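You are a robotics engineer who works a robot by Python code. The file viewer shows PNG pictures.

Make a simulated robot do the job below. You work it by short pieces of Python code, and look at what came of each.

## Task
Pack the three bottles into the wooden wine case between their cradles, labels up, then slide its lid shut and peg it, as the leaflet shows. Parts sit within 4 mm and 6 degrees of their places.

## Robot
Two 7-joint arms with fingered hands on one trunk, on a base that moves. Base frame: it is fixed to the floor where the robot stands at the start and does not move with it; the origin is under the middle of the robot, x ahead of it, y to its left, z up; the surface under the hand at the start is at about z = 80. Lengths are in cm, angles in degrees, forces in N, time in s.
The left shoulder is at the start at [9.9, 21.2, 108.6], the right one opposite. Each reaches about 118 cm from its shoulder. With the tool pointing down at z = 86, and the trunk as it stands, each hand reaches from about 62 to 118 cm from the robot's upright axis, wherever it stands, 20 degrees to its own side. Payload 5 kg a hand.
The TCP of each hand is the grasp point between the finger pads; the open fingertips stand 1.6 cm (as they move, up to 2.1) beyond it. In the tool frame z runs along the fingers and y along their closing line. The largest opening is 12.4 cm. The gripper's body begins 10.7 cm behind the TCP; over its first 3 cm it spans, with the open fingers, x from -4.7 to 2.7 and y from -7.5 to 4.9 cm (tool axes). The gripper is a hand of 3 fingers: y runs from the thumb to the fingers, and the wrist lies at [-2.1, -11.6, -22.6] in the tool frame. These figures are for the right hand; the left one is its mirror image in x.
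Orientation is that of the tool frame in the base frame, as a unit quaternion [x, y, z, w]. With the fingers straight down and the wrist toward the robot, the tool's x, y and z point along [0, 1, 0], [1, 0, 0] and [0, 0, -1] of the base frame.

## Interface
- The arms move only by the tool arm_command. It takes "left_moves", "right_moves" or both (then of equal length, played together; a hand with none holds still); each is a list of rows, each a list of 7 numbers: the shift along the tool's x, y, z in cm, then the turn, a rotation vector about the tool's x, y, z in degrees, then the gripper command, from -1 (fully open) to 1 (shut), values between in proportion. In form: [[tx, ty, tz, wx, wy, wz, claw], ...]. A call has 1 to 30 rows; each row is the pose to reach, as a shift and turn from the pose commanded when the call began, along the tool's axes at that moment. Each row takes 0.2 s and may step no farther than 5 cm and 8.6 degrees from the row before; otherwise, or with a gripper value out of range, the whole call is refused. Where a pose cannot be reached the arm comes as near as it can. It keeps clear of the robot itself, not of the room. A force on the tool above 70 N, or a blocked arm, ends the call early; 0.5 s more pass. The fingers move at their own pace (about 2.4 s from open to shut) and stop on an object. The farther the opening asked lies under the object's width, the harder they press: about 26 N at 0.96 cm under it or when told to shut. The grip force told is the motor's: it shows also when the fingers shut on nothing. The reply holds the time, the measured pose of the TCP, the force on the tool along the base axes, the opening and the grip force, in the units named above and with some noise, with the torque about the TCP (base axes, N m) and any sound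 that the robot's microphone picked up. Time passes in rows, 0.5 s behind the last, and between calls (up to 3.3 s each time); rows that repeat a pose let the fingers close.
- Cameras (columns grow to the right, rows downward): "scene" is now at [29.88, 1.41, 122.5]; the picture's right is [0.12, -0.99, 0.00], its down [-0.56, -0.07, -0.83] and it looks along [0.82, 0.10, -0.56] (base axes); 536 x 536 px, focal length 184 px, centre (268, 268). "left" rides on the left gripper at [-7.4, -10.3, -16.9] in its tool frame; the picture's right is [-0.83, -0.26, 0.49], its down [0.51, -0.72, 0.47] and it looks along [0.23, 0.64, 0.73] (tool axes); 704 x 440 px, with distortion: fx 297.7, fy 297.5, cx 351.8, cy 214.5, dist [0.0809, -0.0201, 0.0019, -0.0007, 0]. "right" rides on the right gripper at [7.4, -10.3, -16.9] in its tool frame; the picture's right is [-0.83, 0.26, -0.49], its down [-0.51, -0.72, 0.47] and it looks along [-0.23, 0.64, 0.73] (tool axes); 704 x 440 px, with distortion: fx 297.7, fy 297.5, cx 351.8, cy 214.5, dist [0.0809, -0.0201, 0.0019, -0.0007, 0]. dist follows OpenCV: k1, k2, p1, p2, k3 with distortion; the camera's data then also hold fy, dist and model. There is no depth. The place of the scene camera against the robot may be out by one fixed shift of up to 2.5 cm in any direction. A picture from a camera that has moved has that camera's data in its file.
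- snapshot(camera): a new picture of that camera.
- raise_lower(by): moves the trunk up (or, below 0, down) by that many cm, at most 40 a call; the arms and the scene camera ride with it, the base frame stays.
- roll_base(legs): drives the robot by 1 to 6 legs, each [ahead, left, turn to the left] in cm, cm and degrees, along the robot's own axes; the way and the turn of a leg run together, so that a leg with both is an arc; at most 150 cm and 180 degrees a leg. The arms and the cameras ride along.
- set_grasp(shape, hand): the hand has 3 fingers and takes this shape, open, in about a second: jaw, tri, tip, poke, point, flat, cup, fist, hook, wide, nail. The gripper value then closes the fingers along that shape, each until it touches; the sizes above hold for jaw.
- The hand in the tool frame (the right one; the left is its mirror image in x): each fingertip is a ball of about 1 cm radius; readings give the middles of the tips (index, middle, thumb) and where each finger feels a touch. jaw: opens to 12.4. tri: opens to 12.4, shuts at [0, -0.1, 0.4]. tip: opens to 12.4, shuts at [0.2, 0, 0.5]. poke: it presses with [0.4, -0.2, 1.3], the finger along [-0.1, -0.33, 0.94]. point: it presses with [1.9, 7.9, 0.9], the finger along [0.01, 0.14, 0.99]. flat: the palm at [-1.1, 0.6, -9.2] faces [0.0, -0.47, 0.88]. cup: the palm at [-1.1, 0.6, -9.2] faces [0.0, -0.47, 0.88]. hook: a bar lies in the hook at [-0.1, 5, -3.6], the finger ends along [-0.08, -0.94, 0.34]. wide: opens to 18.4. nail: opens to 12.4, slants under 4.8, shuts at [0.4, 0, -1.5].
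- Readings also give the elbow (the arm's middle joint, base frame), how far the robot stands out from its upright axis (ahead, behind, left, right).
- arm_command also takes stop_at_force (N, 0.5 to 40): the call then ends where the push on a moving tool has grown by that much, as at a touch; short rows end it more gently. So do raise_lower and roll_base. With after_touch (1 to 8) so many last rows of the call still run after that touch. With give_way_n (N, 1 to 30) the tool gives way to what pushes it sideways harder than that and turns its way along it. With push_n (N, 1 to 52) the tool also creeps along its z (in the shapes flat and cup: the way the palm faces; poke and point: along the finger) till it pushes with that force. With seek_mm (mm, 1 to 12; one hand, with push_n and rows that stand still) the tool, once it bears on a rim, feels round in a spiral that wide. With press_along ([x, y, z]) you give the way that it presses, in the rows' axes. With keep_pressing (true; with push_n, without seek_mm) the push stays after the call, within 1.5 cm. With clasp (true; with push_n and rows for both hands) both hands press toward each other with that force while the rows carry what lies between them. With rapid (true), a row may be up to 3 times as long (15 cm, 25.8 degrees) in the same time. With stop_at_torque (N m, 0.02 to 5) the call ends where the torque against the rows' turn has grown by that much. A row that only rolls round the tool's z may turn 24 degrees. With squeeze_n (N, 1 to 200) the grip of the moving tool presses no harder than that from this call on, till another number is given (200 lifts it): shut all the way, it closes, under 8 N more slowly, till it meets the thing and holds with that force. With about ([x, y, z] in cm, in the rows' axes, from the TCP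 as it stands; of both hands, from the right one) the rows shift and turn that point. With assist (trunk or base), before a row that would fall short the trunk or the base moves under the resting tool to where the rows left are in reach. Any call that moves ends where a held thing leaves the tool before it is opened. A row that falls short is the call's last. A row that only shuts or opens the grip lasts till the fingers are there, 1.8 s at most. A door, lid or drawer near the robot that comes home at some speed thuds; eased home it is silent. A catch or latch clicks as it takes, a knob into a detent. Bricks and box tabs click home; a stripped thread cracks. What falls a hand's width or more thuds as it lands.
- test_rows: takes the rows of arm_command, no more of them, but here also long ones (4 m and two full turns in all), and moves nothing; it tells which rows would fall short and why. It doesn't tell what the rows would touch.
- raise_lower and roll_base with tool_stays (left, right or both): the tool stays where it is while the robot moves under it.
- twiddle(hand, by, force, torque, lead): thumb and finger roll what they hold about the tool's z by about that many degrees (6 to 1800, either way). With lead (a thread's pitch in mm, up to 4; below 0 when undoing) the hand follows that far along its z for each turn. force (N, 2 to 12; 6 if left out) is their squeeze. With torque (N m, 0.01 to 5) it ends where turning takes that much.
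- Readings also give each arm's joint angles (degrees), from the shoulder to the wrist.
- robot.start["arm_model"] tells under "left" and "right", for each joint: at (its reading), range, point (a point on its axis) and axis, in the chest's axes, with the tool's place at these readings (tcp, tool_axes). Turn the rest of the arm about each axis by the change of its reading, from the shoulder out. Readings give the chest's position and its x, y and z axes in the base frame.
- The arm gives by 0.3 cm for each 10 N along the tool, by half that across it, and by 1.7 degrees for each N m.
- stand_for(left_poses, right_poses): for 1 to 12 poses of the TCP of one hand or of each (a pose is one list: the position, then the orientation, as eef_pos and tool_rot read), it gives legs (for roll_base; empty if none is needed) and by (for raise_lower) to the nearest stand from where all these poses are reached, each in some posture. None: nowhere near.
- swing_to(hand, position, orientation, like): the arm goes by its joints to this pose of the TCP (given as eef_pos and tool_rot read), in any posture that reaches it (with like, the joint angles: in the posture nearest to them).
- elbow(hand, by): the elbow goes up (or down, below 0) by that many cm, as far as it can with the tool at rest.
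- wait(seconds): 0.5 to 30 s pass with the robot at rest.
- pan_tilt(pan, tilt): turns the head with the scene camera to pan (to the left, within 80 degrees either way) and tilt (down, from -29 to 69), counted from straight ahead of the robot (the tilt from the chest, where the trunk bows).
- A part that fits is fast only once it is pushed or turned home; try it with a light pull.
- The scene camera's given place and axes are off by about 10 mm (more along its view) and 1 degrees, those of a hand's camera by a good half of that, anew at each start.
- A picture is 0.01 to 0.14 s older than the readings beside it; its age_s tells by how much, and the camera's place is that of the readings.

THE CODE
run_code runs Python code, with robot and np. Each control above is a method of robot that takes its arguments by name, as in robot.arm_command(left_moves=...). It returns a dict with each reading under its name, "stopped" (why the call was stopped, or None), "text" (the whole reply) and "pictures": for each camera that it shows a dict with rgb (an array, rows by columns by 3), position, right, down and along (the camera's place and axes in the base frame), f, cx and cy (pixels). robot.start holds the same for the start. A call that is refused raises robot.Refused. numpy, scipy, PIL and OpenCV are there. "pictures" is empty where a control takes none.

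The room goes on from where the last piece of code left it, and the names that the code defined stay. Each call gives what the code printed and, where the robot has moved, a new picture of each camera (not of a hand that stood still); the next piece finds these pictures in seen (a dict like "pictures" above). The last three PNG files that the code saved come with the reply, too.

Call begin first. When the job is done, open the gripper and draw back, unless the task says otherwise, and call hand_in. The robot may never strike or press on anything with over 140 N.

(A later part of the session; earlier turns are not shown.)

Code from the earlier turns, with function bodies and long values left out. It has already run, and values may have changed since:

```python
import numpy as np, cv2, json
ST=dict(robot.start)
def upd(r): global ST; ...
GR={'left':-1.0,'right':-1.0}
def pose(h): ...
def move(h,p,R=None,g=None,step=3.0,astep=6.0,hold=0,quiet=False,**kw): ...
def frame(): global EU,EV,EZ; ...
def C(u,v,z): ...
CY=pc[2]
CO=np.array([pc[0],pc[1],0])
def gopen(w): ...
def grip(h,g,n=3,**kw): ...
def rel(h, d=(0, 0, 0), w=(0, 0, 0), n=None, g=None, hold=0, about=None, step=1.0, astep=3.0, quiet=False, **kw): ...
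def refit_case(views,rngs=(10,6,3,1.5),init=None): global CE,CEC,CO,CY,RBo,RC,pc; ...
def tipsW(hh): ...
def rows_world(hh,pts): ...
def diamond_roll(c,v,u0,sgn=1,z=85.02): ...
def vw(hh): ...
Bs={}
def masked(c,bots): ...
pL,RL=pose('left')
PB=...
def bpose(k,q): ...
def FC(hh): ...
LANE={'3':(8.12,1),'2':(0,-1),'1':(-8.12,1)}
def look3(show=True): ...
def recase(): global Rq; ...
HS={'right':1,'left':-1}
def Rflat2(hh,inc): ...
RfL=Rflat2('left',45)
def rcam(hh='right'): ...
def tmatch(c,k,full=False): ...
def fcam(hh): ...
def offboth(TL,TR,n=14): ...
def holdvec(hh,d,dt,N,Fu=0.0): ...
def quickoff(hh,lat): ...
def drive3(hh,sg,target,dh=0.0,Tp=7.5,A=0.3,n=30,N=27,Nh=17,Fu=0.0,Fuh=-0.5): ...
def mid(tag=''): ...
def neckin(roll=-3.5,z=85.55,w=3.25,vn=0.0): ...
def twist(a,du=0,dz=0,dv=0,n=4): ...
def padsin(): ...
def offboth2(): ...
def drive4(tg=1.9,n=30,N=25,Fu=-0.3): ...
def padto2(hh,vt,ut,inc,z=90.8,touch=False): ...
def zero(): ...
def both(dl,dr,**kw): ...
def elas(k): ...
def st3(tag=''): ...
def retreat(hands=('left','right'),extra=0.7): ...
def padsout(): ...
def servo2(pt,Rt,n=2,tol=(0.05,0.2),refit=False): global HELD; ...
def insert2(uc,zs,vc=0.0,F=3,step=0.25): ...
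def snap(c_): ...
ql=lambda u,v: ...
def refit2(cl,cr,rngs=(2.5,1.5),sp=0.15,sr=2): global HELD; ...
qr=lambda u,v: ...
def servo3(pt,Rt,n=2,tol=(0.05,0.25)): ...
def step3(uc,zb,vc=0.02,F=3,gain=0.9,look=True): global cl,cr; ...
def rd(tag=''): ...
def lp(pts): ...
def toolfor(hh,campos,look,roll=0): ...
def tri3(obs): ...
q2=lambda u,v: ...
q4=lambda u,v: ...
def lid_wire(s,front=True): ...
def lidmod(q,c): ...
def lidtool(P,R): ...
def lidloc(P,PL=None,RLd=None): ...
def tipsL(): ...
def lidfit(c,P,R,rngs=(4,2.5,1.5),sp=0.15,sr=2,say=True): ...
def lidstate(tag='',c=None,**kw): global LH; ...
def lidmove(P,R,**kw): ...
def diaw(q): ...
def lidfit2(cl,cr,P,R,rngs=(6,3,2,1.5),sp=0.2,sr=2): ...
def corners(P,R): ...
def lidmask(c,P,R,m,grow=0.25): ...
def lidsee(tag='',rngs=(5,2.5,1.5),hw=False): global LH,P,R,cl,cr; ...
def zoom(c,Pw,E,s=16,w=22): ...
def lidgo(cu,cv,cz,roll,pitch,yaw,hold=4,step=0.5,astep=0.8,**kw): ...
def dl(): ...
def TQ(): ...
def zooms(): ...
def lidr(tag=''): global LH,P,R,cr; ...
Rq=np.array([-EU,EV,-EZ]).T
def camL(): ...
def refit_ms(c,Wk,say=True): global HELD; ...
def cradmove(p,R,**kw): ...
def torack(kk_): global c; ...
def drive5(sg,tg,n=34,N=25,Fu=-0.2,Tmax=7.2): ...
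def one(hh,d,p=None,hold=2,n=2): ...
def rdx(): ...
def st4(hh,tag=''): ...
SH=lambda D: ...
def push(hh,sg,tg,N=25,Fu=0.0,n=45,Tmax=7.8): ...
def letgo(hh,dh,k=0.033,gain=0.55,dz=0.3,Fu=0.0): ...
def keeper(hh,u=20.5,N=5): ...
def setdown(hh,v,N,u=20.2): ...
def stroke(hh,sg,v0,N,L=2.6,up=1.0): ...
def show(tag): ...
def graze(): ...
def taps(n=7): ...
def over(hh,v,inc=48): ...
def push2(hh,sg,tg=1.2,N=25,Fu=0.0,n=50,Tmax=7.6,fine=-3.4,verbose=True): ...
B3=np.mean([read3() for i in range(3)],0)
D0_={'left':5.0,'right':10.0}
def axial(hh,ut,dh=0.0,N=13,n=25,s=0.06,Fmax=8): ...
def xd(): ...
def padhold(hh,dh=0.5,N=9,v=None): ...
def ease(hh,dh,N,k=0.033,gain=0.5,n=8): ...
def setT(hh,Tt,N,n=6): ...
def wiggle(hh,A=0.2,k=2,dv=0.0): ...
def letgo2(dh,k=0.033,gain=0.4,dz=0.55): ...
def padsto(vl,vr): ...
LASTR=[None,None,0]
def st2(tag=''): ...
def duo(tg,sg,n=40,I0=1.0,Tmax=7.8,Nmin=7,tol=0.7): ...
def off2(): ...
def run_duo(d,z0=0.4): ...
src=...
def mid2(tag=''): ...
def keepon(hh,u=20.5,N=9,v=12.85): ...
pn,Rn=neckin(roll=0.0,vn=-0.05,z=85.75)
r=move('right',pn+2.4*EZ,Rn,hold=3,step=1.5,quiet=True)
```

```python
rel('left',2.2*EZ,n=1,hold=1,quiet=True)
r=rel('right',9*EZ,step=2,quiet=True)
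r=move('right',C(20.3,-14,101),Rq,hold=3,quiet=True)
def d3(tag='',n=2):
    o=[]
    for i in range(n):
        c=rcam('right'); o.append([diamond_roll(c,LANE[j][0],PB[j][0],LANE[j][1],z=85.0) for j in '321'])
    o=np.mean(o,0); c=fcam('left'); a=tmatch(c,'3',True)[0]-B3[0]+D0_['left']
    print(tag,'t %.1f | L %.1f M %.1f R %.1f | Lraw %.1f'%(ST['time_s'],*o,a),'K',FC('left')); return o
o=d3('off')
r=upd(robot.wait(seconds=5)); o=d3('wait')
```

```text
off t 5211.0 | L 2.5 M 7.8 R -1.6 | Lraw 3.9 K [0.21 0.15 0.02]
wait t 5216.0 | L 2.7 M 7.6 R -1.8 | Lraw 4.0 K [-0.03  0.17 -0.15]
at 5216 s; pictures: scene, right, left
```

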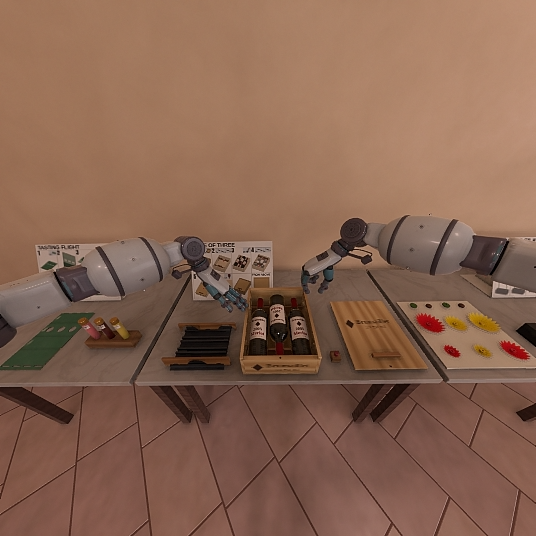

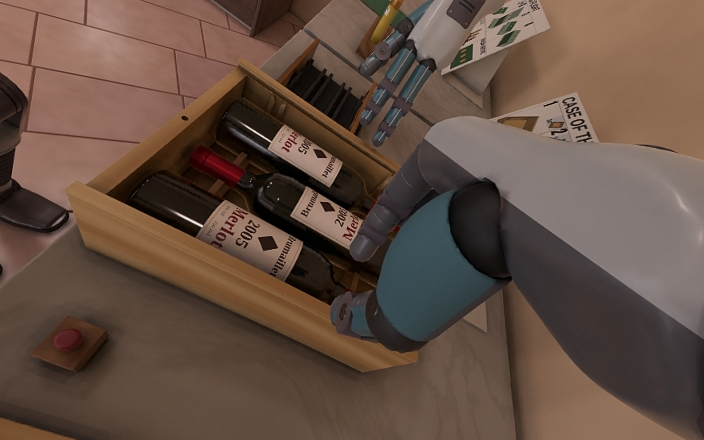

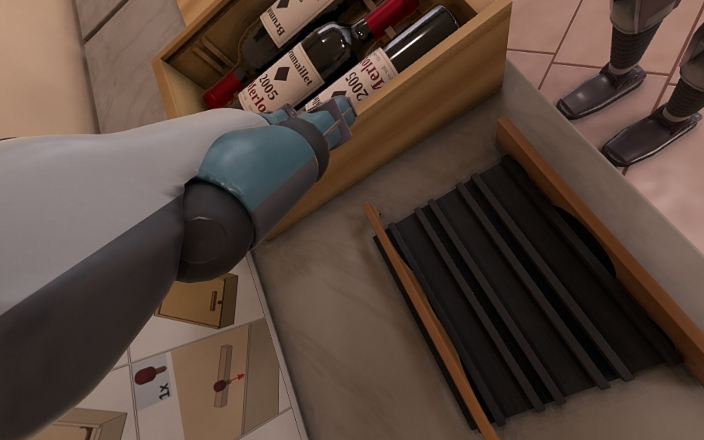

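```python
def land(hh,u=20.5,N=9,v=12.85):
    s=-HS[hh]
    t_=tipsW(hh)[1]; rel(hh,(s*v-t_[1])*EV+(u-t_[0])*EU+(92.9-t_[2])*EZ,hold=3,quiet=True)
    t_=tipsW(hh)[1]; r=rel(hh,(91.85-N*0.11-t_[2])*EZ+s*0.02*N*EV,n=2,hold=2,quiet=True)
    Rt=pose(hh)[1]
    r=upd(robot.arm_command(**{hh+'_moves':[[0,0,0,0,0,0,GR[hh]]]*3},push_n=N,press_along=[float(x) for x in Rt.T@(-EZ)],keep_pressing=True))
    print('  pressing',FC(hh),tipsW(hh)[1],r['stopped']); return r
land('left'); o=d3('on')
for i in range(14):
    r=upd(robot.wait(seconds=1.5)); o=d3('wait',1)
```

```text
pressing [-0.99  2.09  9.2 ] [20.53 12.8  91.97] None
on t 5219.2 | L 3.2 M 7.4 R -2.8 | Lraw 4.6 K [-0.99  2.09  9.2 ]
wait t 5220.7 | L 3.0 M 7.3 R -3.3 | Lraw 4.6 K [-1.03  0.75  9.24]
wait t 5222.3 | L 3.0 M 7.3 R -3.6 | Lraw 4.5 K [-1.04  0.84  9.19]
wait t 5223.9 | L 3.1 M 7.3 R -4.0 | Lraw 4.6 K [-0.68 -0.2   8.75]
wait t 5225.4 | L 4.5 M 7.5 R -4.3 | Lraw 6.5 K [-0.76  0.47  9.48]
wait t 5226.9 | L 4.7 M 7.3 R -4.4 | Lraw 6.5 K [-0.9  -0.94  8.48]
wait t 5228.4 | L 4.5 M 7.2 R -4.6 | Lraw 6.4 K [-0.51  0.85  9.55]
wait t 5229.9 | L 4.6 M 7.5 R -4.4 | Lraw 6.4 K [-0.69 -0.26  9.04]
wait t 5231.4 | L 4.4 M 7.1 R -4.6 | Lraw 6.4 K [-0.47 -0.11  9.25]
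wait t 5232.9 | L 4.6 M 7.4 R -4.5 | Lraw 6.5 K [-0.85 -0.02  9.69]
wait t 5234.4 | L 4.8 M 8.2 R -3.6 | Lraw 6.4 K [-0.52 -0.33  7.11]
wait t 5235.9 | L 4.9 M 7.9 R -3.8 | Lraw 6.5 K [-0.38  0.97 10.6 ]
wait t 5237.4 | L 4.7 M 7.4 R -4.3 | Lraw 6.5 K [-0.59 -0.35  8.34]
wait t 5238.9 | L 4.5 M 7.3 R -4.4 | Lraw 6.5 K [-0.27 -1.07  8.72]
wait t 5240.4 | L 4.5 M 7.4 R -4.4 | Lraw 6.5 K [-0.07 -0.56  8.52]
at 5240 s; pictures: scene, left
```

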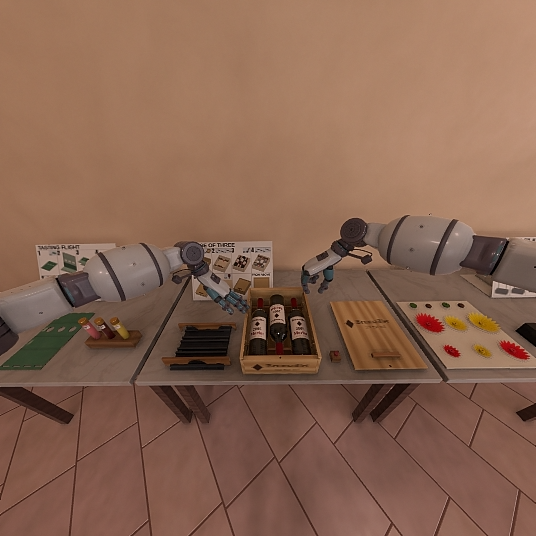

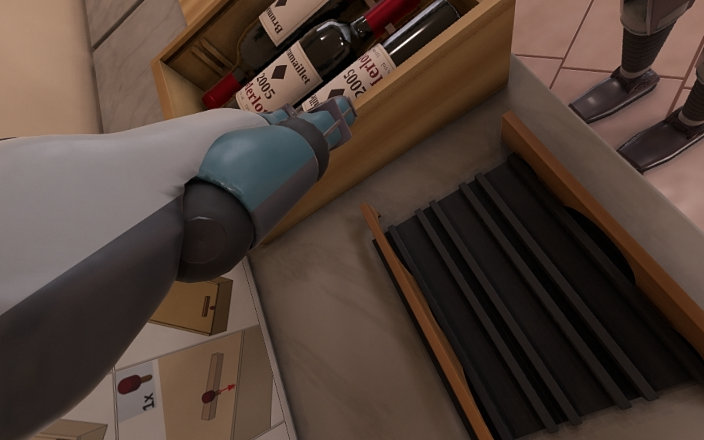

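```python
def rr(tag=''):
    c=rcam('right'); R_=tmatch(c,'1',True)[0]; Lr=diamond_roll(c,LANE['3'][0],PB['3'][0],1,z=85.0); M_=diamond_roll(c,0,PB['2'][0],-1,z=85.0)
    c=fcam('left'); a=tmatch(c,'3',True)[0]-B3[0]+D0_['left']
    print(tag,'t %.1f | Lraw %.1f (%.1f) M %.1f Rraw %.1f'%(ST['time_s'],a,Lr,M_,R_-B3[2]+D0_['right']),'K',FC('left'))
rr('on')
def lift(hh):
    return upd(robot.arm_command(**{hh+'_moves':rows_world(hh,[2.6*EZ]*3)}))
def land(hh,u=20.5,N=9,v=12.85):
    s=-HS[hh]
    t_=tipsW(hh)[1]; rel(hh,(s*v-t_[1])*EV+(u-t_[0])*EU+(93.0-t_[2])*EZ,hold=3,quiet=True)
    t_=tipsW(hh)[1]; r=rel(hh,(91.85-N*0.11-t_[2])*EZ+s*0.02*N*EV,n=1,hold=3,quiet=True)
    Rt=pose(hh)[1]
    r=upd(robot.arm_command(**{hh+'_moves':[[0,0,0,0,0,0,GR[hh]]]*3},push_n=N,press_along=[float(x) for x in Rt.T@(-EZ)],keep_pressing=True))
    return r
for i in range(2):
    lift('left'); rr('off'); land('left'); rr('on ')
```

```text
on t 5240.4 | Lraw 6.5 (4.5) M 7.3 Rraw -6.3 K [-0.07 -0.56  8.52]
off t 5241.2 | Lraw 6.6 (4.6) M 7.1 Rraw -6.6 K [-0.24  0.1   0.66]
on  t 5244.4 | Lraw 6.5 (4.6) M 7.1 Rraw -6.9 K [0.14 1.24 8.34]
off t 5245.4 | Lraw 6.7 (4.8) M 7.4 Rraw -6.5 K [-0.29  0.25 -0.03]
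on  t 5248.9 | Lraw 6.6 (4.7) M 7.4 Rraw -6.9 K [-0.31  1.62  9.14]
at 5249 s; pictures: scene
```

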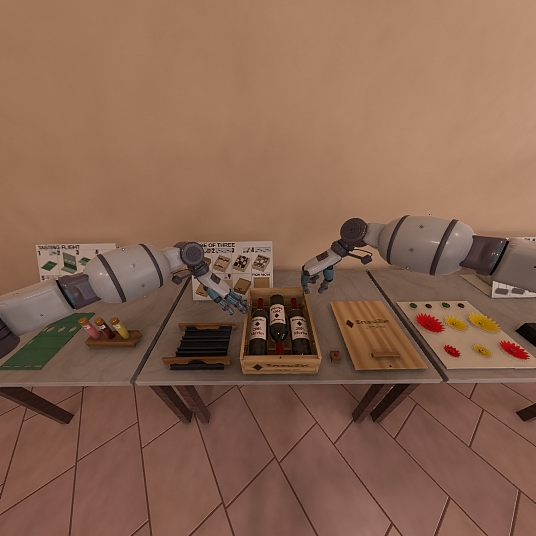

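```python
lift('left')
r=upd(robot.set_grasp(shape='flat',hand='right')); GR['right']=-1.0
move('right',C(20,-21,98),Rflat2('right',49),quiet=True)
over('left',8.7,47); over('right',-7.5,47); LASTR[0]=None
padsto(8.7,-7.4)
d=duo({'left':1.2,'right':-4.2},{'left':-1,'right':-1},n=40,I0=1.2,Nmin=6.5,tol=0.5)
d=off2()
```

```text
start l N  0 Fu  0.4 v  8.80 T  0.0 d   8.5 u 1.31 || r N -0 Fu -0.1 v -7.43 T -0.4 d  -4.4 u 1.23 M -2.2
  l N -1 Fu -0.3 v  8.76 T  0.0 d   8.6 u 1.31 || r N -0 Fu -0.1 v -7.48 T -0.4 d  -4.7 u 1.23 M -2.2
  l N  3 Fu  0.5 v  8.88 T -0.4 d   8.3 u 1.31 || r N  2 Fu  0.2 v -7.17 T  0.8 d  -4.9 u 1.23 M -2.2
  l N  7 Fu  0.3 v  8.65 T -1.5 d   5.9 u 1.41 || r N  4 Fu  0.5 v -7.24 T  1.4 d  -1.3 u 1.23 M -2.1
  l N 11 Fu -0.1 v  8.55 T -2.5 d   4.8 u 1.31 || r N  3 Fu  0.5 v -7.24 T -0.5 d  -4.8 u 1.23 M -2.3
  l N 11 Fu -0.2 v  8.56 T -2.4 d   4.9 u 1.31 || r N  8 Fu  0.1 v -7.37 T  1.1 d  -4.8 u 1.23 M -2.4
  l N 14 Fu -0.7 v  8.63 T -3.2 d   4.9 u 1.31 || r N  6 Fu -0.0 v -7.34 T  0.0 d  -5.0 u 1.23 M -2.5
  l N 15 Fu -0.9 v  8.61 T -3.7 d   4.8 u 1.31 || r N  7 Fu -0.2 v -7.40 T  0.6 d  -5.2 u 1.23 M -2.5
  l N 16 Fu -1.2 v  8.61 T -4.3 d   4.6 u 1.36 || r N  6 Fu  0.8 v -7.38 T -0.0 d  -5.4 u 1.23 M -2.3
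  l N 16 Fu -1.2 v  8.60 T -4.4 d   4.6 u 1.36 || r N  6 Fu  0.1 v -7.30 T -0.7 d  -5.4 u 1.23 M -2.4
  l N 18 Fu -0.7 v  8.52 T -5.3 d   4.0 u 1.31 || r N  7 Fu -0.6 v -7.08 T  1.8 d  -5.1 u 1.23 M -2.2
  l N 18 Fu -0.0 v  8.59 T -4.1 d   4.0 u 1.31 || r N  6 Fu -0.8 v -7.14 T  0.9 d  -5.3 u 1.23 M -2.3
  l N 18 Fu -0.1 v  8.59 T -4.4 d   4.2 u 1.31 || r N  6 Fu -0.5 v -7.30 T  0.5 d  -5.3 u 1.23 M -2.4
  l N 20 Fu -0.4 v  8.52 T -5.2 d   3.9 u 1.31 || r N  6 Fu -0.6 v -7.29 T  0.6 d  -5.5 u 1.23 M -2.3
  l N 22 Fu -0.2 v  8.46 T -5.9 d   3.9 u 1.31 || r N  6 Fu -0.2 v -7.28 T -0.7 d  -5.7 u 1.23 M -2.4
  l N 23 Fu  0.2 v  8.69 T -4.9 d   3.7 u 1.31 || r N  7 Fu -0.8 v -7.11 T  1.5 d  -5.0 u 1.23 M -2.3
  l N 24 Fu -0.6 v  8.51 T -6.7 d   3.5 u 1.36 || r N  6 Fu -0.2 v -7.21 T  1.0 d  -5.5 u 1.23 M -2.1
  l N 25 Fu  0.1 v  8.53 T -5.8 d   3.4 u 1.36 || r N  7 Fu -0.5 v -7.26 T  0.9 d  -5.3 u 1.23 M -2.0
  l N 24 Fu -0.4 v  8.46 T -6.3 d   3.4 u 1.36 || r N  7 Fu -0.8 v -7.27 T  0.9 d  -5.1 u 1.23 M -2.1
  l N 24 Fu -0.1 v  8.49 T -6.3 d   3.5 u 1.36 || r N  6 Fu -0.2 v -7.36 T  0.8 d  -5.2 u 1.23 M -2.3
  l N 24 Fu -0.5 v  8.56 T -6.9 d   3.5 u 1.31 || r N  6 Fu -0.3 v -7.21 T  0.4 d  -5.8 u 1.23 M -2.4
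P l N 24 Fu  0.1 v  8.57 T -6.1 d   3.4 u 1.31 || r N  6 Fu -0.6 v -7.32 T -0.5 d  -6.0 u 1.23 M -2.1
  l N 24 Fu -0.2 v  8.55 T -5.9 d   3.3 u 1.31 || r N  6 Fu -0.3 v -7.29 T -0.3 d  -6.1 u 1.23 M -2.2
  l N 24 Fu -0.3 v  8.55 T -6.4 d   3.3 u 1.31 || r N  7 Fu -0.5 v -7.20 T  1.5 d  -5.6 u 1.23 M -2.3
P l N 21 Fu  0.2 v  8.41 T -5.3 d   3.2 u 1.36 || r N  6 Fu -0.8 v -7.24 T  1.3 d  -5.5 u 1.28 M -2.2
  l N 16 Fu  0.6 v  8.52 T -2.8 d   3.3 u 1.31 || r N  6 Fu -0.7 v -7.24 T  1.2 d  -5.5 u 1.23 M -2.2
  l N 13 Fu  0.5 v  8.49 T -1.6 d   3.5 u 1.36 || r N  6 Fu -1.0 v -7.27 T  0.4 d  -5.5 u 1.23 M -2.3
  l N 13 Fu  0.4 v  8.39 T -2.8 d   3.5 u 1.36 || r N  6 Fu -1.3 v -7.25 T -0.4 d  -5.8 u 1.23 M -2.4
  l N 14 Fu -0.3 v  8.45 T -4.5 d   3.2 u 1.31 || r N  6 Fu -0.5 v -7.25 T  0.6 d  -5.6 u 1.28 M -2.4
  l N 14 Fu -0.2 v  8.44 T -4.4 d   3.2 u 1.31 || r N  6 Fu -0.6 v -7.25 T  0.2 d  -5.7 u 1.23 M -2.4
  l N 10 Fu -0.2 v  8.47 T -1.4 d   3.5 u 1.36 || r N  6 Fu -1.0 v -7.28 T  0.7 d  -5.8 u 1.23 M -2.3
  l N 15 Fu -0.0 v  8.47 T -5.1 d   3.2 u 1.41 || r N  7 Fu -0.5 v -7.20 T  1.6 d  -5.5 u 1.23 M -2.4
  l N 12 Fu  0.1 v  8.51 T -4.1 d   3.3 u 1.31 || r N  7 Fu -0.4 v -7.29 T  0.5 d  -5.5 u 1.23 M -2.6
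  l N 12 Fu -0.1 v  8.54 T -3.5 d   3.3 u 1.31 || r N  7 Fu -0.7 v -7.30 T  0.9 d  -5.5 u 1.28 M -2.5
  l N 13 Fu -0.4 v  8.45 T -3.7 d   3.1 u 1.31 || r N  6 Fu -0.1 v -7.29 T -0.0 d  -6.0 u 1.28 M -2.1
  l N 13 Fu -0.6 v  8.45 T -3.9 d   3.1 u 1.36 || r N  7 Fu -0.0 v -7.26 T  0.6 d  -5.9 u 1.23 M -2.2
  l N 11 Fu  0.5 v  8.52 T -1.8 d   3.3 u 1.36 || r N  6 Fu -0.2 v -7.23 T  0.7 d  -6.1 u 1.23 M -2.4
  l N 11 Fu  0.6 v  8.54 T -2.9 d   3.2 u 1.36 || r N  7 Fu -0.2 v -7.19 T  1.8 d  -5.1 u 1.23 M -2.4
  l N 11 Fu  0.3 v  8.51 T -2.4 d   3.1 u 1.36 || r N  6 Fu -0.8 v -7.20 T  0.7 d  -5.9 u 1.23 M -2.2
  l N 12 Fu -0.2 v  8.52 T -3.3 d   3.1 u 1.31 || r N  6 Fu -0.9 v -7.21 T  0.7 d  -5.9 u 1.28 M -2.2
  l N 12 Fu -0.1 v  8.56 T -3.0 d   3.0 u 1.31 || r N  6 Fu -0.6 v -7.21 T  1.4 d  -5.7 u 1.28 M -2.2
off l N -0 Fu  0.1 v  8.23 T -0.4 d   7.6 u 1.31 || r N  0 Fu -0.0 v -7.37 T  0.1 d  -5.8 u 1.23 M -2.2
at 5310 s; pictures: scene, right, left
```

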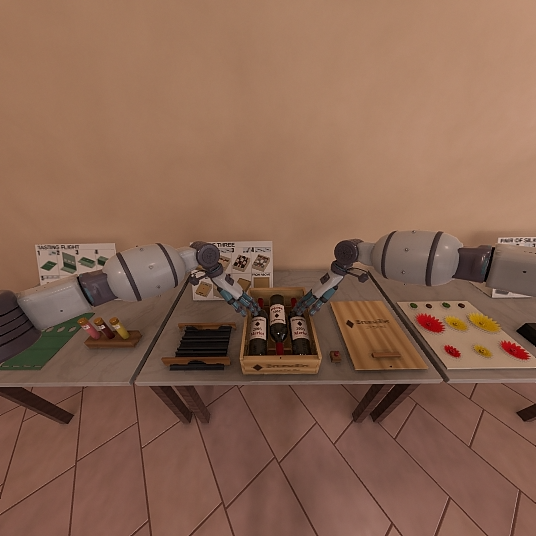

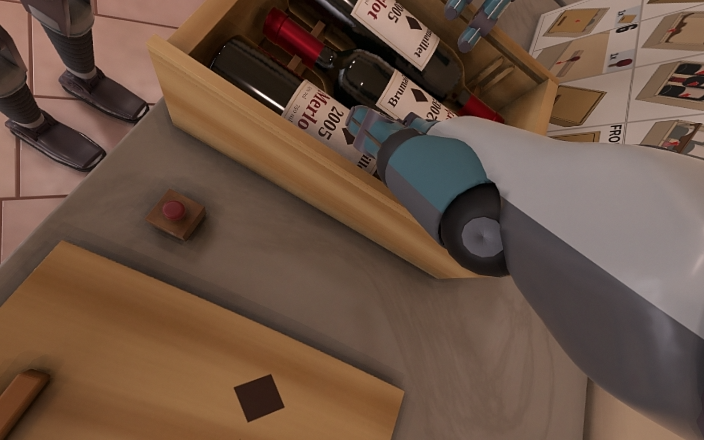

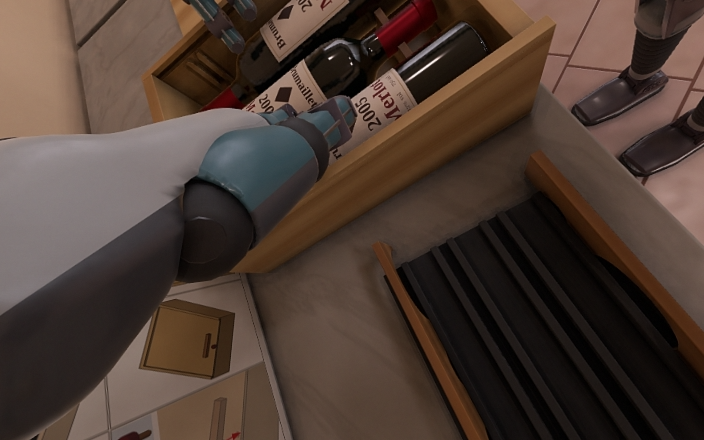

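```python
src2=src.replace("if pred[k]<2: I[k]=min(I[k],1.6)","if pred[k]<2.5 and vel[k]>0.45: I[k]=min(I[k],1.0)")
exec(src2)
padsto(8.7,-8.8)
d=duo({'left':1.0,'right':-0.2},{'left':-1,'right':1},n=45,I0=1.5,Nmin=6.5,tol=0.5)
d=off2()
```

```text
start l N -0 Fu  0.4 v  8.85 T -0.0 d   7.5 u 1.36 || r N  0 Fu  0.3 v -8.67 T  0.0 d  -5.8 u 1.23 M -2.1
  l N -0 Fu  0.3 v  8.73 T -0.6 d   8.1 u 1.31 || r N  0 Fu  0.1 v -8.93 T  0.0 d  -6.6 u 1.23 M -2.7
  l N  3 Fu  0.2 v  8.59 T -0.5 d   5.1 u 1.36 || r N  3 Fu -0.0 v -8.67 T  1.0 d  -3.8 u 1.28 M -2.3
  l N  7 Fu  0.3 v  8.53 T -1.6 d   3.7 u 1.31 || r N  7 Fu  0.4 v -8.59 T  1.4 d  -2.2 u 1.28 M -2.4
  l N  9 Fu  0.3 v  8.35 T -3.1 d   3.4 u 1.31 || r N 10 Fu  0.8 v -8.55 T  2.3 d  -1.6 u 1.23 M -2.7
  l N  8 Fu  0.3 v  8.58 T -1.3 d   3.6 u 1.31 || r N  6 Fu -0.3 v -8.52 T  1.1 d  -1.5 u 1.23 M -2.6
  l N 11 Fu -0.1 v  8.53 T -1.8 d   3.8 u 1.31 || r N  6 Fu  0.3 v -8.49 T  1.3 d  -1.4 u 1.23 M -2.5
  l N 12 Fu -0.4 v  8.46 T -2.3 d   3.2 u 1.31 || r N  9 Fu  0.4 v -8.40 T  3.3 d  -0.3 u 1.23 M -2.6
  l N 10 Fu -0.1 v  8.54 T -2.4 d   1.9 u 1.36 || r N  6 Fu  0.1 v -8.62 T -0.0 d  -3.2 u 1.23 M -2.2
   done
off l N  0 Fu  0.4 v  8.32 T  0.1 d   5.8 u 1.36 || r N -0 Fu  0.2 v -8.63 T -0.0 d  -4.1 u 1.23 M -2.2
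at 5334 s; pictures: scene, right
```

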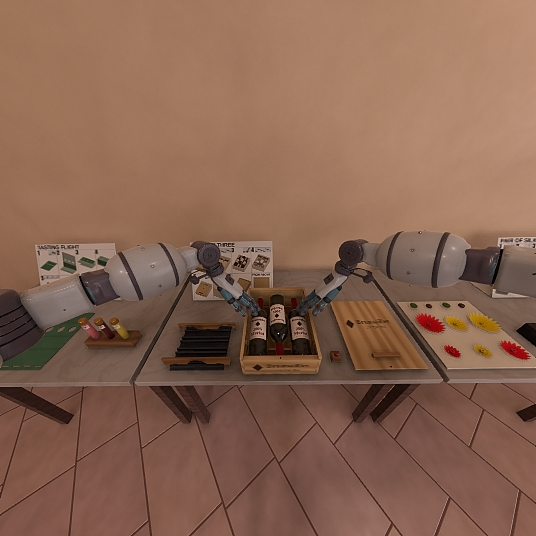

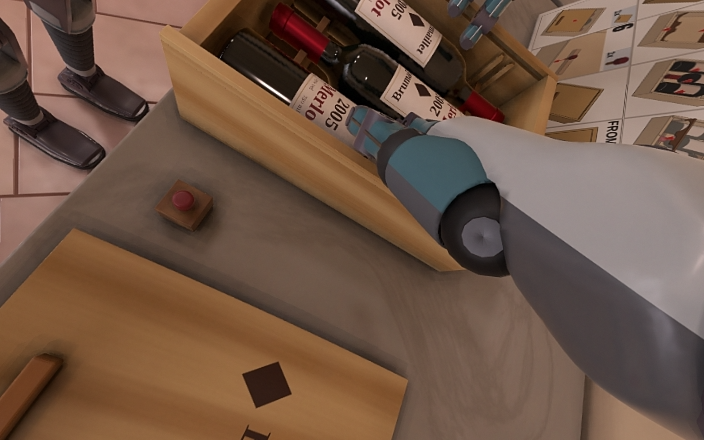

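```python
both(2.5*EZ,2.5*EZ,n=3)
move('right',C(20.3,-14,101),Rq,hold=3,quiet=True)
over('left',12.85,47); rr('off')
land('left'); rr('on ')
for i in range(6):
    r=upd(robot.wait(seconds=2)); rr('wait')
```

```text
off t 5338.0 | Lraw 4.0 (2.6) M 7.6 Rraw -6.0 K [ 0.01 -0.06 -0.21]
on  t 5340.9 | Lraw 4.0 (2.9) M 7.6 Rraw -6.3 K [-0.85  1.65  9.21]
wait t 5342.9 | Lraw 4.0 (3.1) M 7.7 Rraw -6.3 K [-0.52  0.13  9.31]
wait t 5344.9 | Lraw 4.0 (3.0) M 7.6 Rraw -6.4 K [-0.7   0.02  9.08]
wait t 5346.9 | Lraw 4.1 (2.8) M 7.6 Rraw -6.6 K [-0.54 -0.04  9.27]
wait t 5348.9 | Lraw 4.1 (3.0) M 7.8 Rraw -6.3 K [-0.79 -0.53  8.79]
wait t 5350.9 | Lraw 4.0 (3.0) M 7.8 Rraw -6.4 K [-0.4  -0.36  9.2 ]
wait t 5352.9 | Lraw 4.0 (3.0) M 7.8 Rraw -6.3 K [-0.53 -0.33  9.05]
at 5353 s; pictures: scene, right, left
```

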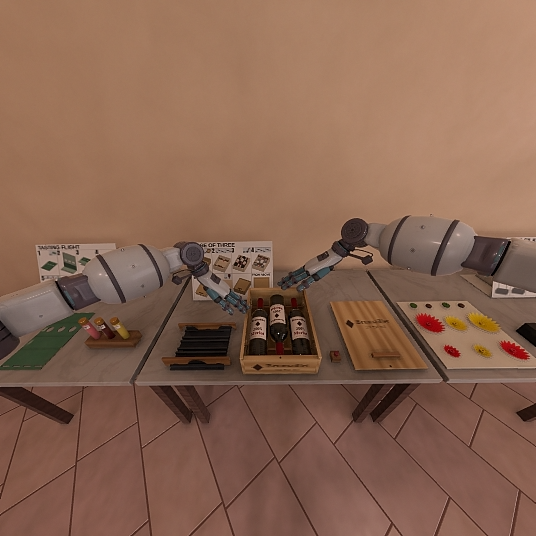

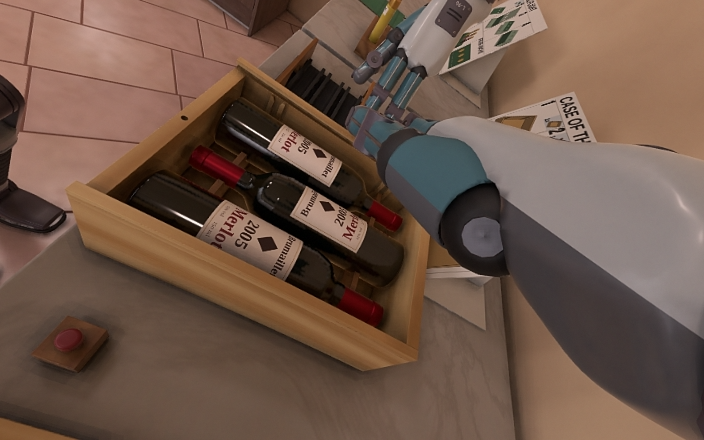

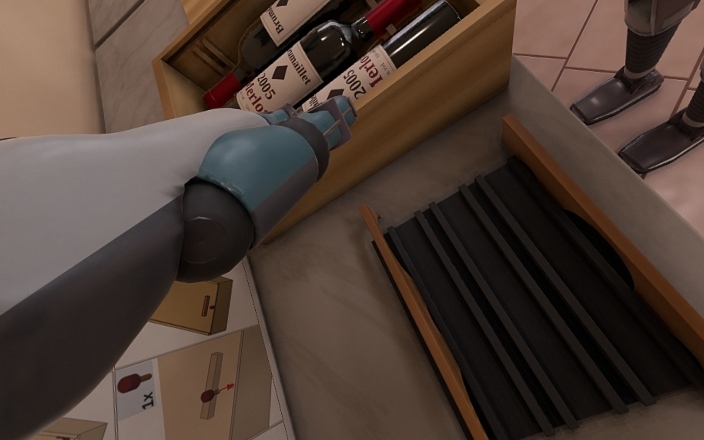

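```python
c=masked(vw('right'),Bs.values()); refit_case([c],rngs=(5,2.5,1.5)); Rq=np.array([-EU,EV,-EZ]).T
for k in PB: Bs[k]=bpose(k,PB[k])
r=move('right',C(12,-10,101),Rq,quiet=True)
r=upd(robot.set_grasp(shape='tip',hand='right')); GR['right']=-1.0
pn,Rn=neckin(roll=2.5,vn=-0.12,z=85.85)
r=move('right',pn+9*EZ,Rn,g=gopen(2.9),hold=10,quiet=True)
r=move('right',pn+2.2*EZ,Rn,hold=4,step=1.5,quiet=True); print(r['stopped'],tipsW('right'),r.get('left_still pressing with')); o=mid2('above')
```

```text
5 78 med 0.15 [54.05 10.13  8.46]
2.5 70 med 0.11 [54.05 10.13  8.45]
1.5 78 med 0.10 [54.04 10.14  8.45]
None [[ 3.51  2.07 87.29]
 [ 4.61 -0.62 93.68]
 [ 3.71 -2.75 87.67]] 9
above F [ 0.    0.08 -0.02] K [-0.4  -0.13  9.39] | L 3.8 M 7.9 R -8.1 op 2.79
at 5361 s; pictures: scene, right
```

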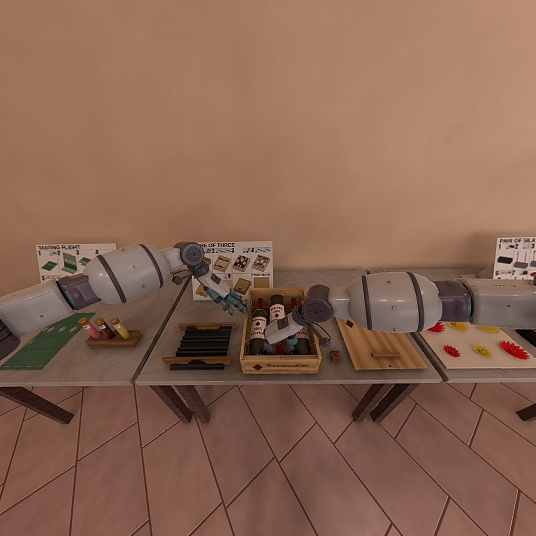

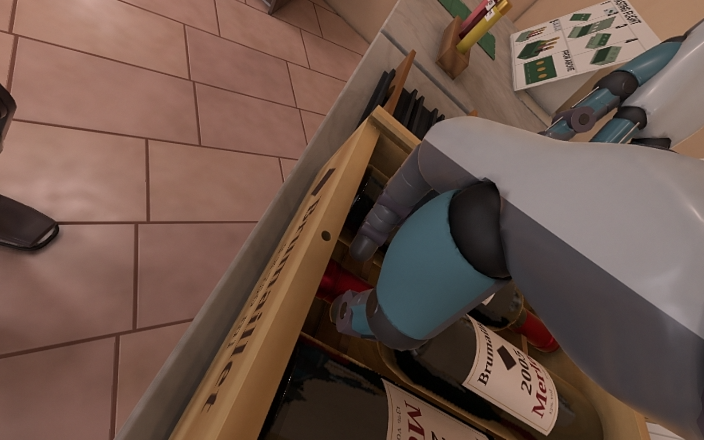

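```python
r=move('right',pn,Rn,step=0.4,stop_at_force=3.5,hold=3,quiet=True); print(r['stopped'],r.get('right_touch'),tipsW('right')); o=mid2('down')
if not r['stopped']:
    r=grip('right',1.0,n=7); o=mid2('shut')
    r=twist(-5,du=-0.08,dz=0.03); o=mid2('-5')
    r=twist(-4,du=-0.04); o=mid2('-9'); print(r.get('right_touch'))
```

```text
None None [[ 3.88  2.39 85.32]
 [ 4.95 -0.32 91.71]
 [ 4.05 -2.56 85.69]]
down F [-0.06 -0.26  0.23] K [-0.34  0.31  9.05] | L 3.8 M 7.8 R -8.0 op 3.11
shut F [ 1.13 -0.84  0.76] K [-0.21 -0.18  9.25] | L 3.8 M 8.3 R -7.7 op 2.21
-5 F [ 2.06 -1.35  1.74] K [-0.46  0.82  9.51] | L 3.8 M 5.4 R -8.2 op 2.18
-9 F [ 2.35 -2.27  1.96] K [-0.51  0.08  8.53] | L 3.8 M 2.0 R -8.5 op 2.16
[[0.2, 1.22, 0.71], None, [0.01, -1.43, 0.46]]
at 5369 s; pictures: scene, right
```

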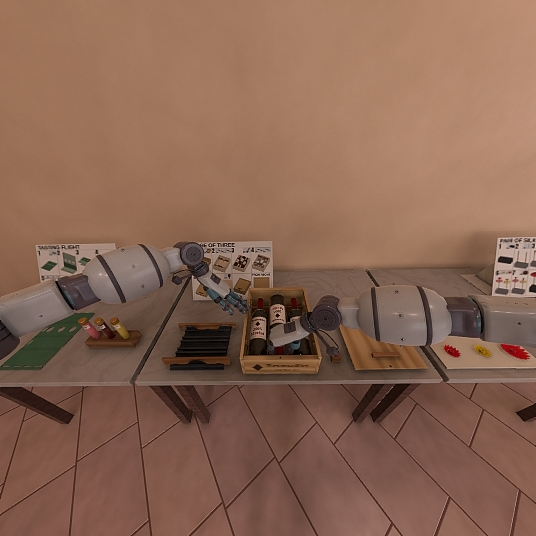

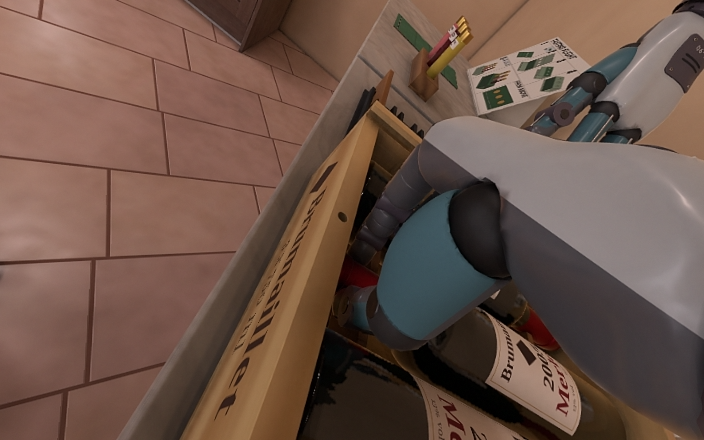

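```python
r=twist(-2.0,du=0.04,dz=0.08,dv=-0.05,n=3); o=mid2('-11'); print(r.get('right_touch'))
if o[1]>-0.3:
    r=twist(-1.2,du=0.03,dz=0.03,dv=-0.03,n=2); o=mid2('-12.2'); print(r.get('right_touch'))
```

```text
-11 F [ 1.47 -1.95  2.31] K [-0.51 -0.06  8.75] | L 4.0 M 1.8 R -8.3 op 2.16
[[0.18, 1.11, 0.62], None, [-0.05, -1.42, 0.5]]
-12.2 F [ 1.51 -1.52  1.89] K [-0.13 -0.58  8.83] | L 4.0 M 1.1 R -8.0 op 2.16
[[0.15, 1.14, 0.58], None, [0.04, -1.41, 0.53]]
at 5371 s; pictures: scene, right
```

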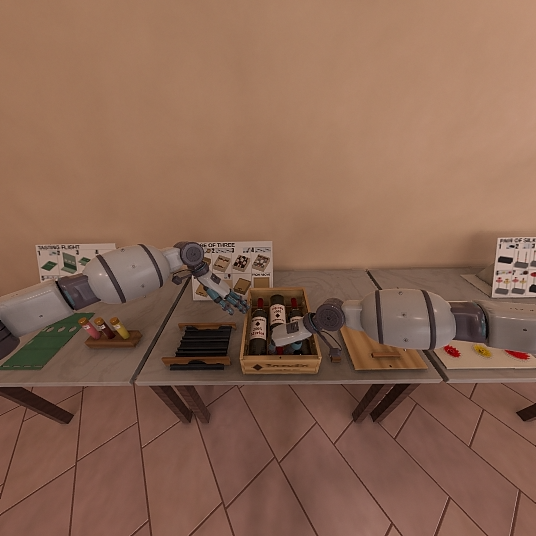

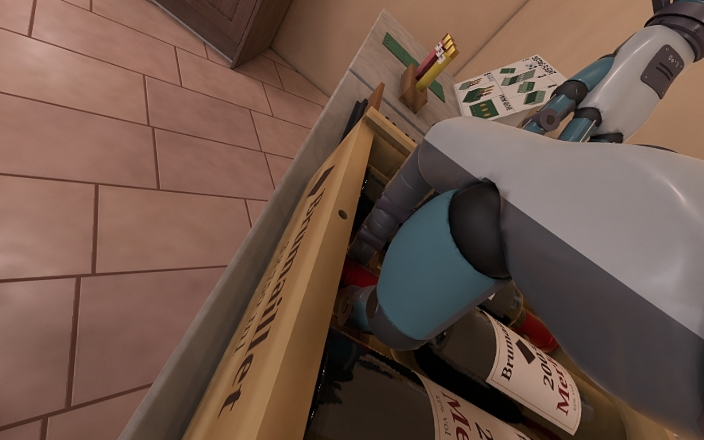

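```python
tot=-12.2
for i in range(3):
    r=twist(-1.2,du=0.03,dz=0.06,dv=-0.02,n=2); tot-=1.2; o=mid2('%.1f'%tot); print(r.get('right_touch'),tipsW('right')[[0,2]].round(2).tolist())
    if o[1]<-0.6 or FC('right')[1]>0.6: break
```

```text
-13.4 F [-0.25 -2.27  2.1 ] K [-0.09 -0.51  9.12] | L 4.1 M -0.6 R -8.0 op 2.16
[[0.28, 1.21, 0.63], None, [0.09, -1.42, 0.56]] [[3.96, 1.69, 85.95], [4.15, -2.15, 85.43]]
at 5372 s; pictures: scene
```

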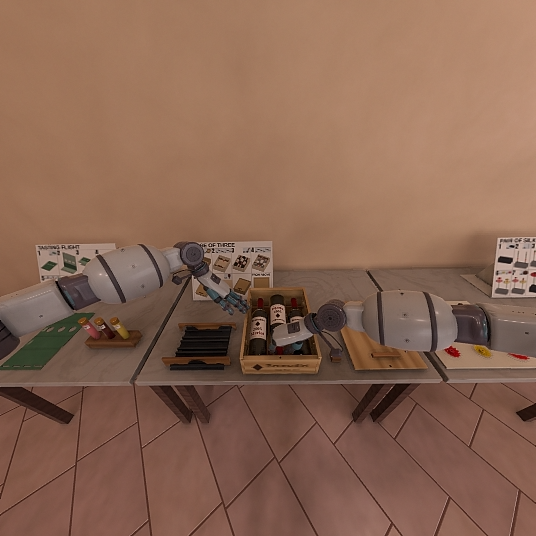

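```python
back=0
for a in (2,1.5,1.2,1.2,1.2,1.2):
    r=twist(a,n=2); back+=a; o=mid2('back %.1f'%back)
    if o[1]>2.7: break
```

```text
back 2.0 F [-1.27 -1.38 -1.57] K [-0.22 -0.27  8.92] | L 4.2 M -0.2 R -8.5 op 2.15
back 3.5 F [ 0.37 -1.34  1.63] K [-0.3  -0.13  9.05] | L 4.3 M 2.3 R -8.5 op 2.15
back 4.7 F [ 1.32 -0.72  1.42] K [0.06 0.74 8.99] | L 4.3 M 3.1 R -8.5 op 2.17
at 5375 s; pictures: scene, right
```

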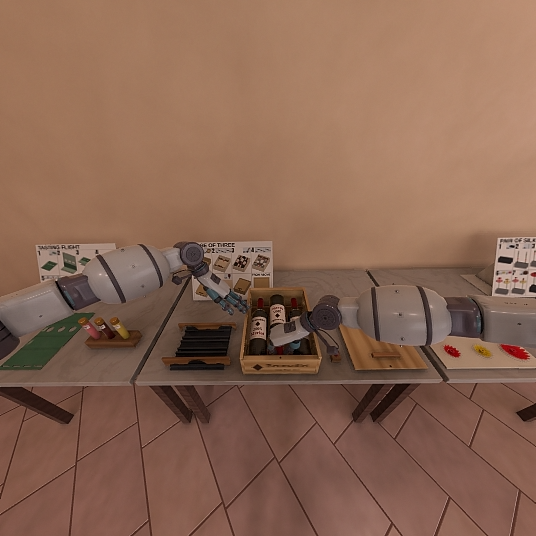

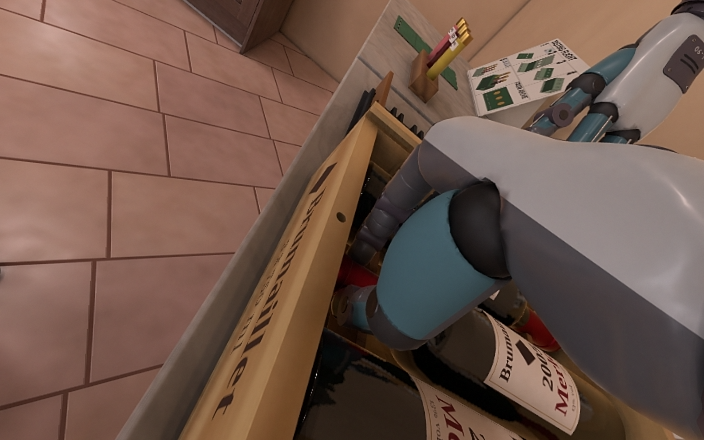

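```python
r=grip('right',gopen(2.65),n=3); o=mid2('open'); print(r.get('right_touch'))
r=rel('right',3.5*EZ,step=0.9,stop_at_force=5,hold=2,quiet=True); print(r['stopped']); o=mid2('up')
r=rel('right',7*EZ,step=2,quiet=True)
r=move('right',C(20.3,-14,101),Rq,hold=3,quiet=True)
r=upd(robot.set_grasp(shape='flat',hand='right')); GR['right']=-1.0
r=grip('right',-1.0,n=5); o=mid2('flat'); rr('flat')
for i in range(3):
    r=upd(robot.wait(seconds=2)); rr('wait')
```

```text
open F [0.6  0.2  1.58] K [-0.16 -0.31  9.16] | L 4.2 M 3.1 R -8.3 op 2.58
[[0.22, 1.21, 0.74], None, [0.06, -1.39, 0.58]]
None
up F [-0.1   0.05  0.17] K [ 0.06 -0.66  9.08] | L 4.3 M 3.2 R -8.5 op 2.68
flat F [ 0.18  0.04 -0.17] K [-0.13 -0.54  9.34] | L 4.3 M 2.9 R -8.1 op 11.92
flat t 5384.5 | Lraw 4.3 (2.6) M 2.9 Rraw -8.0 K [-0.13 -0.54  9.34]
wait t 5386.5 | Lraw 4.2 (2.6) M 3.0 Rraw -7.9 K [-0.13 -0.26  8.93]
wait t 5388.5 | Lraw 4.2 (2.6) M 3.2 Rraw -7.8 K [-0.2  -0.28  8.83]
wait t 5390.5 | Lraw 4.4 (2.7) M 3.0 Rraw -7.9 K [-0.44 -0.1   8.38]
at 5391 s; pictures: scene, right
```

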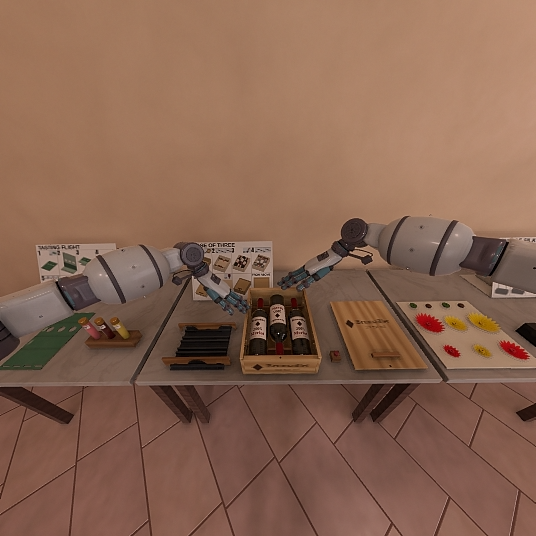

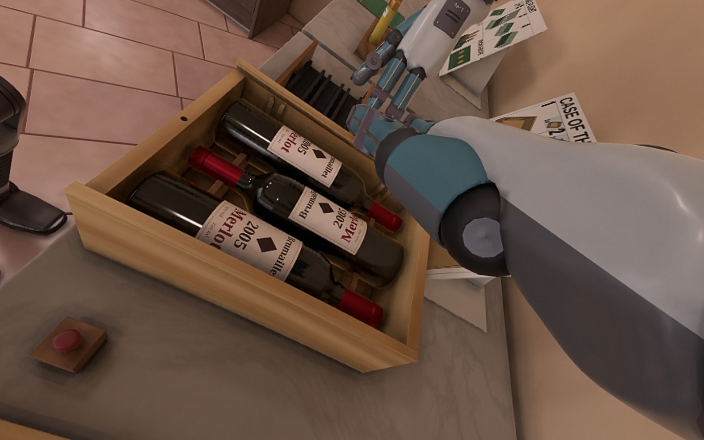

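```python
lift('left')
move('left',C(20,22,103),RfL,quiet=True)
upd(robot.set_grasp(shape='tri',hand='left')); grip('left',gopen(8.4),n=4)
move('left',pL,RL,quiet=True,hold=3)
recase(); vs=look3(False); vs=look3(False); print(CO,CY)
```

```text
5 162 med 0.37 [54.13 10.09  8.3 ]
2.5 153 med 0.32 [54.14 10.07  8.29]
1.5 168 med 0.33 [54.14 10.07  8.29]
dia R/L [2.9 3.3] 3 u 1.38 v_body 8.12 v_neck 7.82 roll 4.8 z 84.98 | psi 4.8
dia R/L [3.4 3.9] 2 u 31.45 v_body 0.09 v_neck -0.20 roll 3.7 z 85.03 | psi 2.2
dia R/L [-5.1 -5.4] 1 u 1.24 v_body -8.37 v_neck -8.11 roll -2.8 z 84.96 | psi 1.1
dia R/L [2.8 3.3] 3 u 1.38 v_body 8.12 v_neck 7.80 roll 5.0 z 84.98 | psi 5.1
dia R/L [3.3 3.8] 2 u 31.45 v_body 0.08 v_neck -0.18 roll 3.7 z 85.03 | psi 2.5
dia R/L [-5.2 -5.3] 1 u 1.24 v_body -8.38 v_neck -8.12 roll -2.7 z 84.96 | psi 1.4
[54.14 10.07  0.  ] 8.294673520423013
at 5397 s; pictures: scene, left
```

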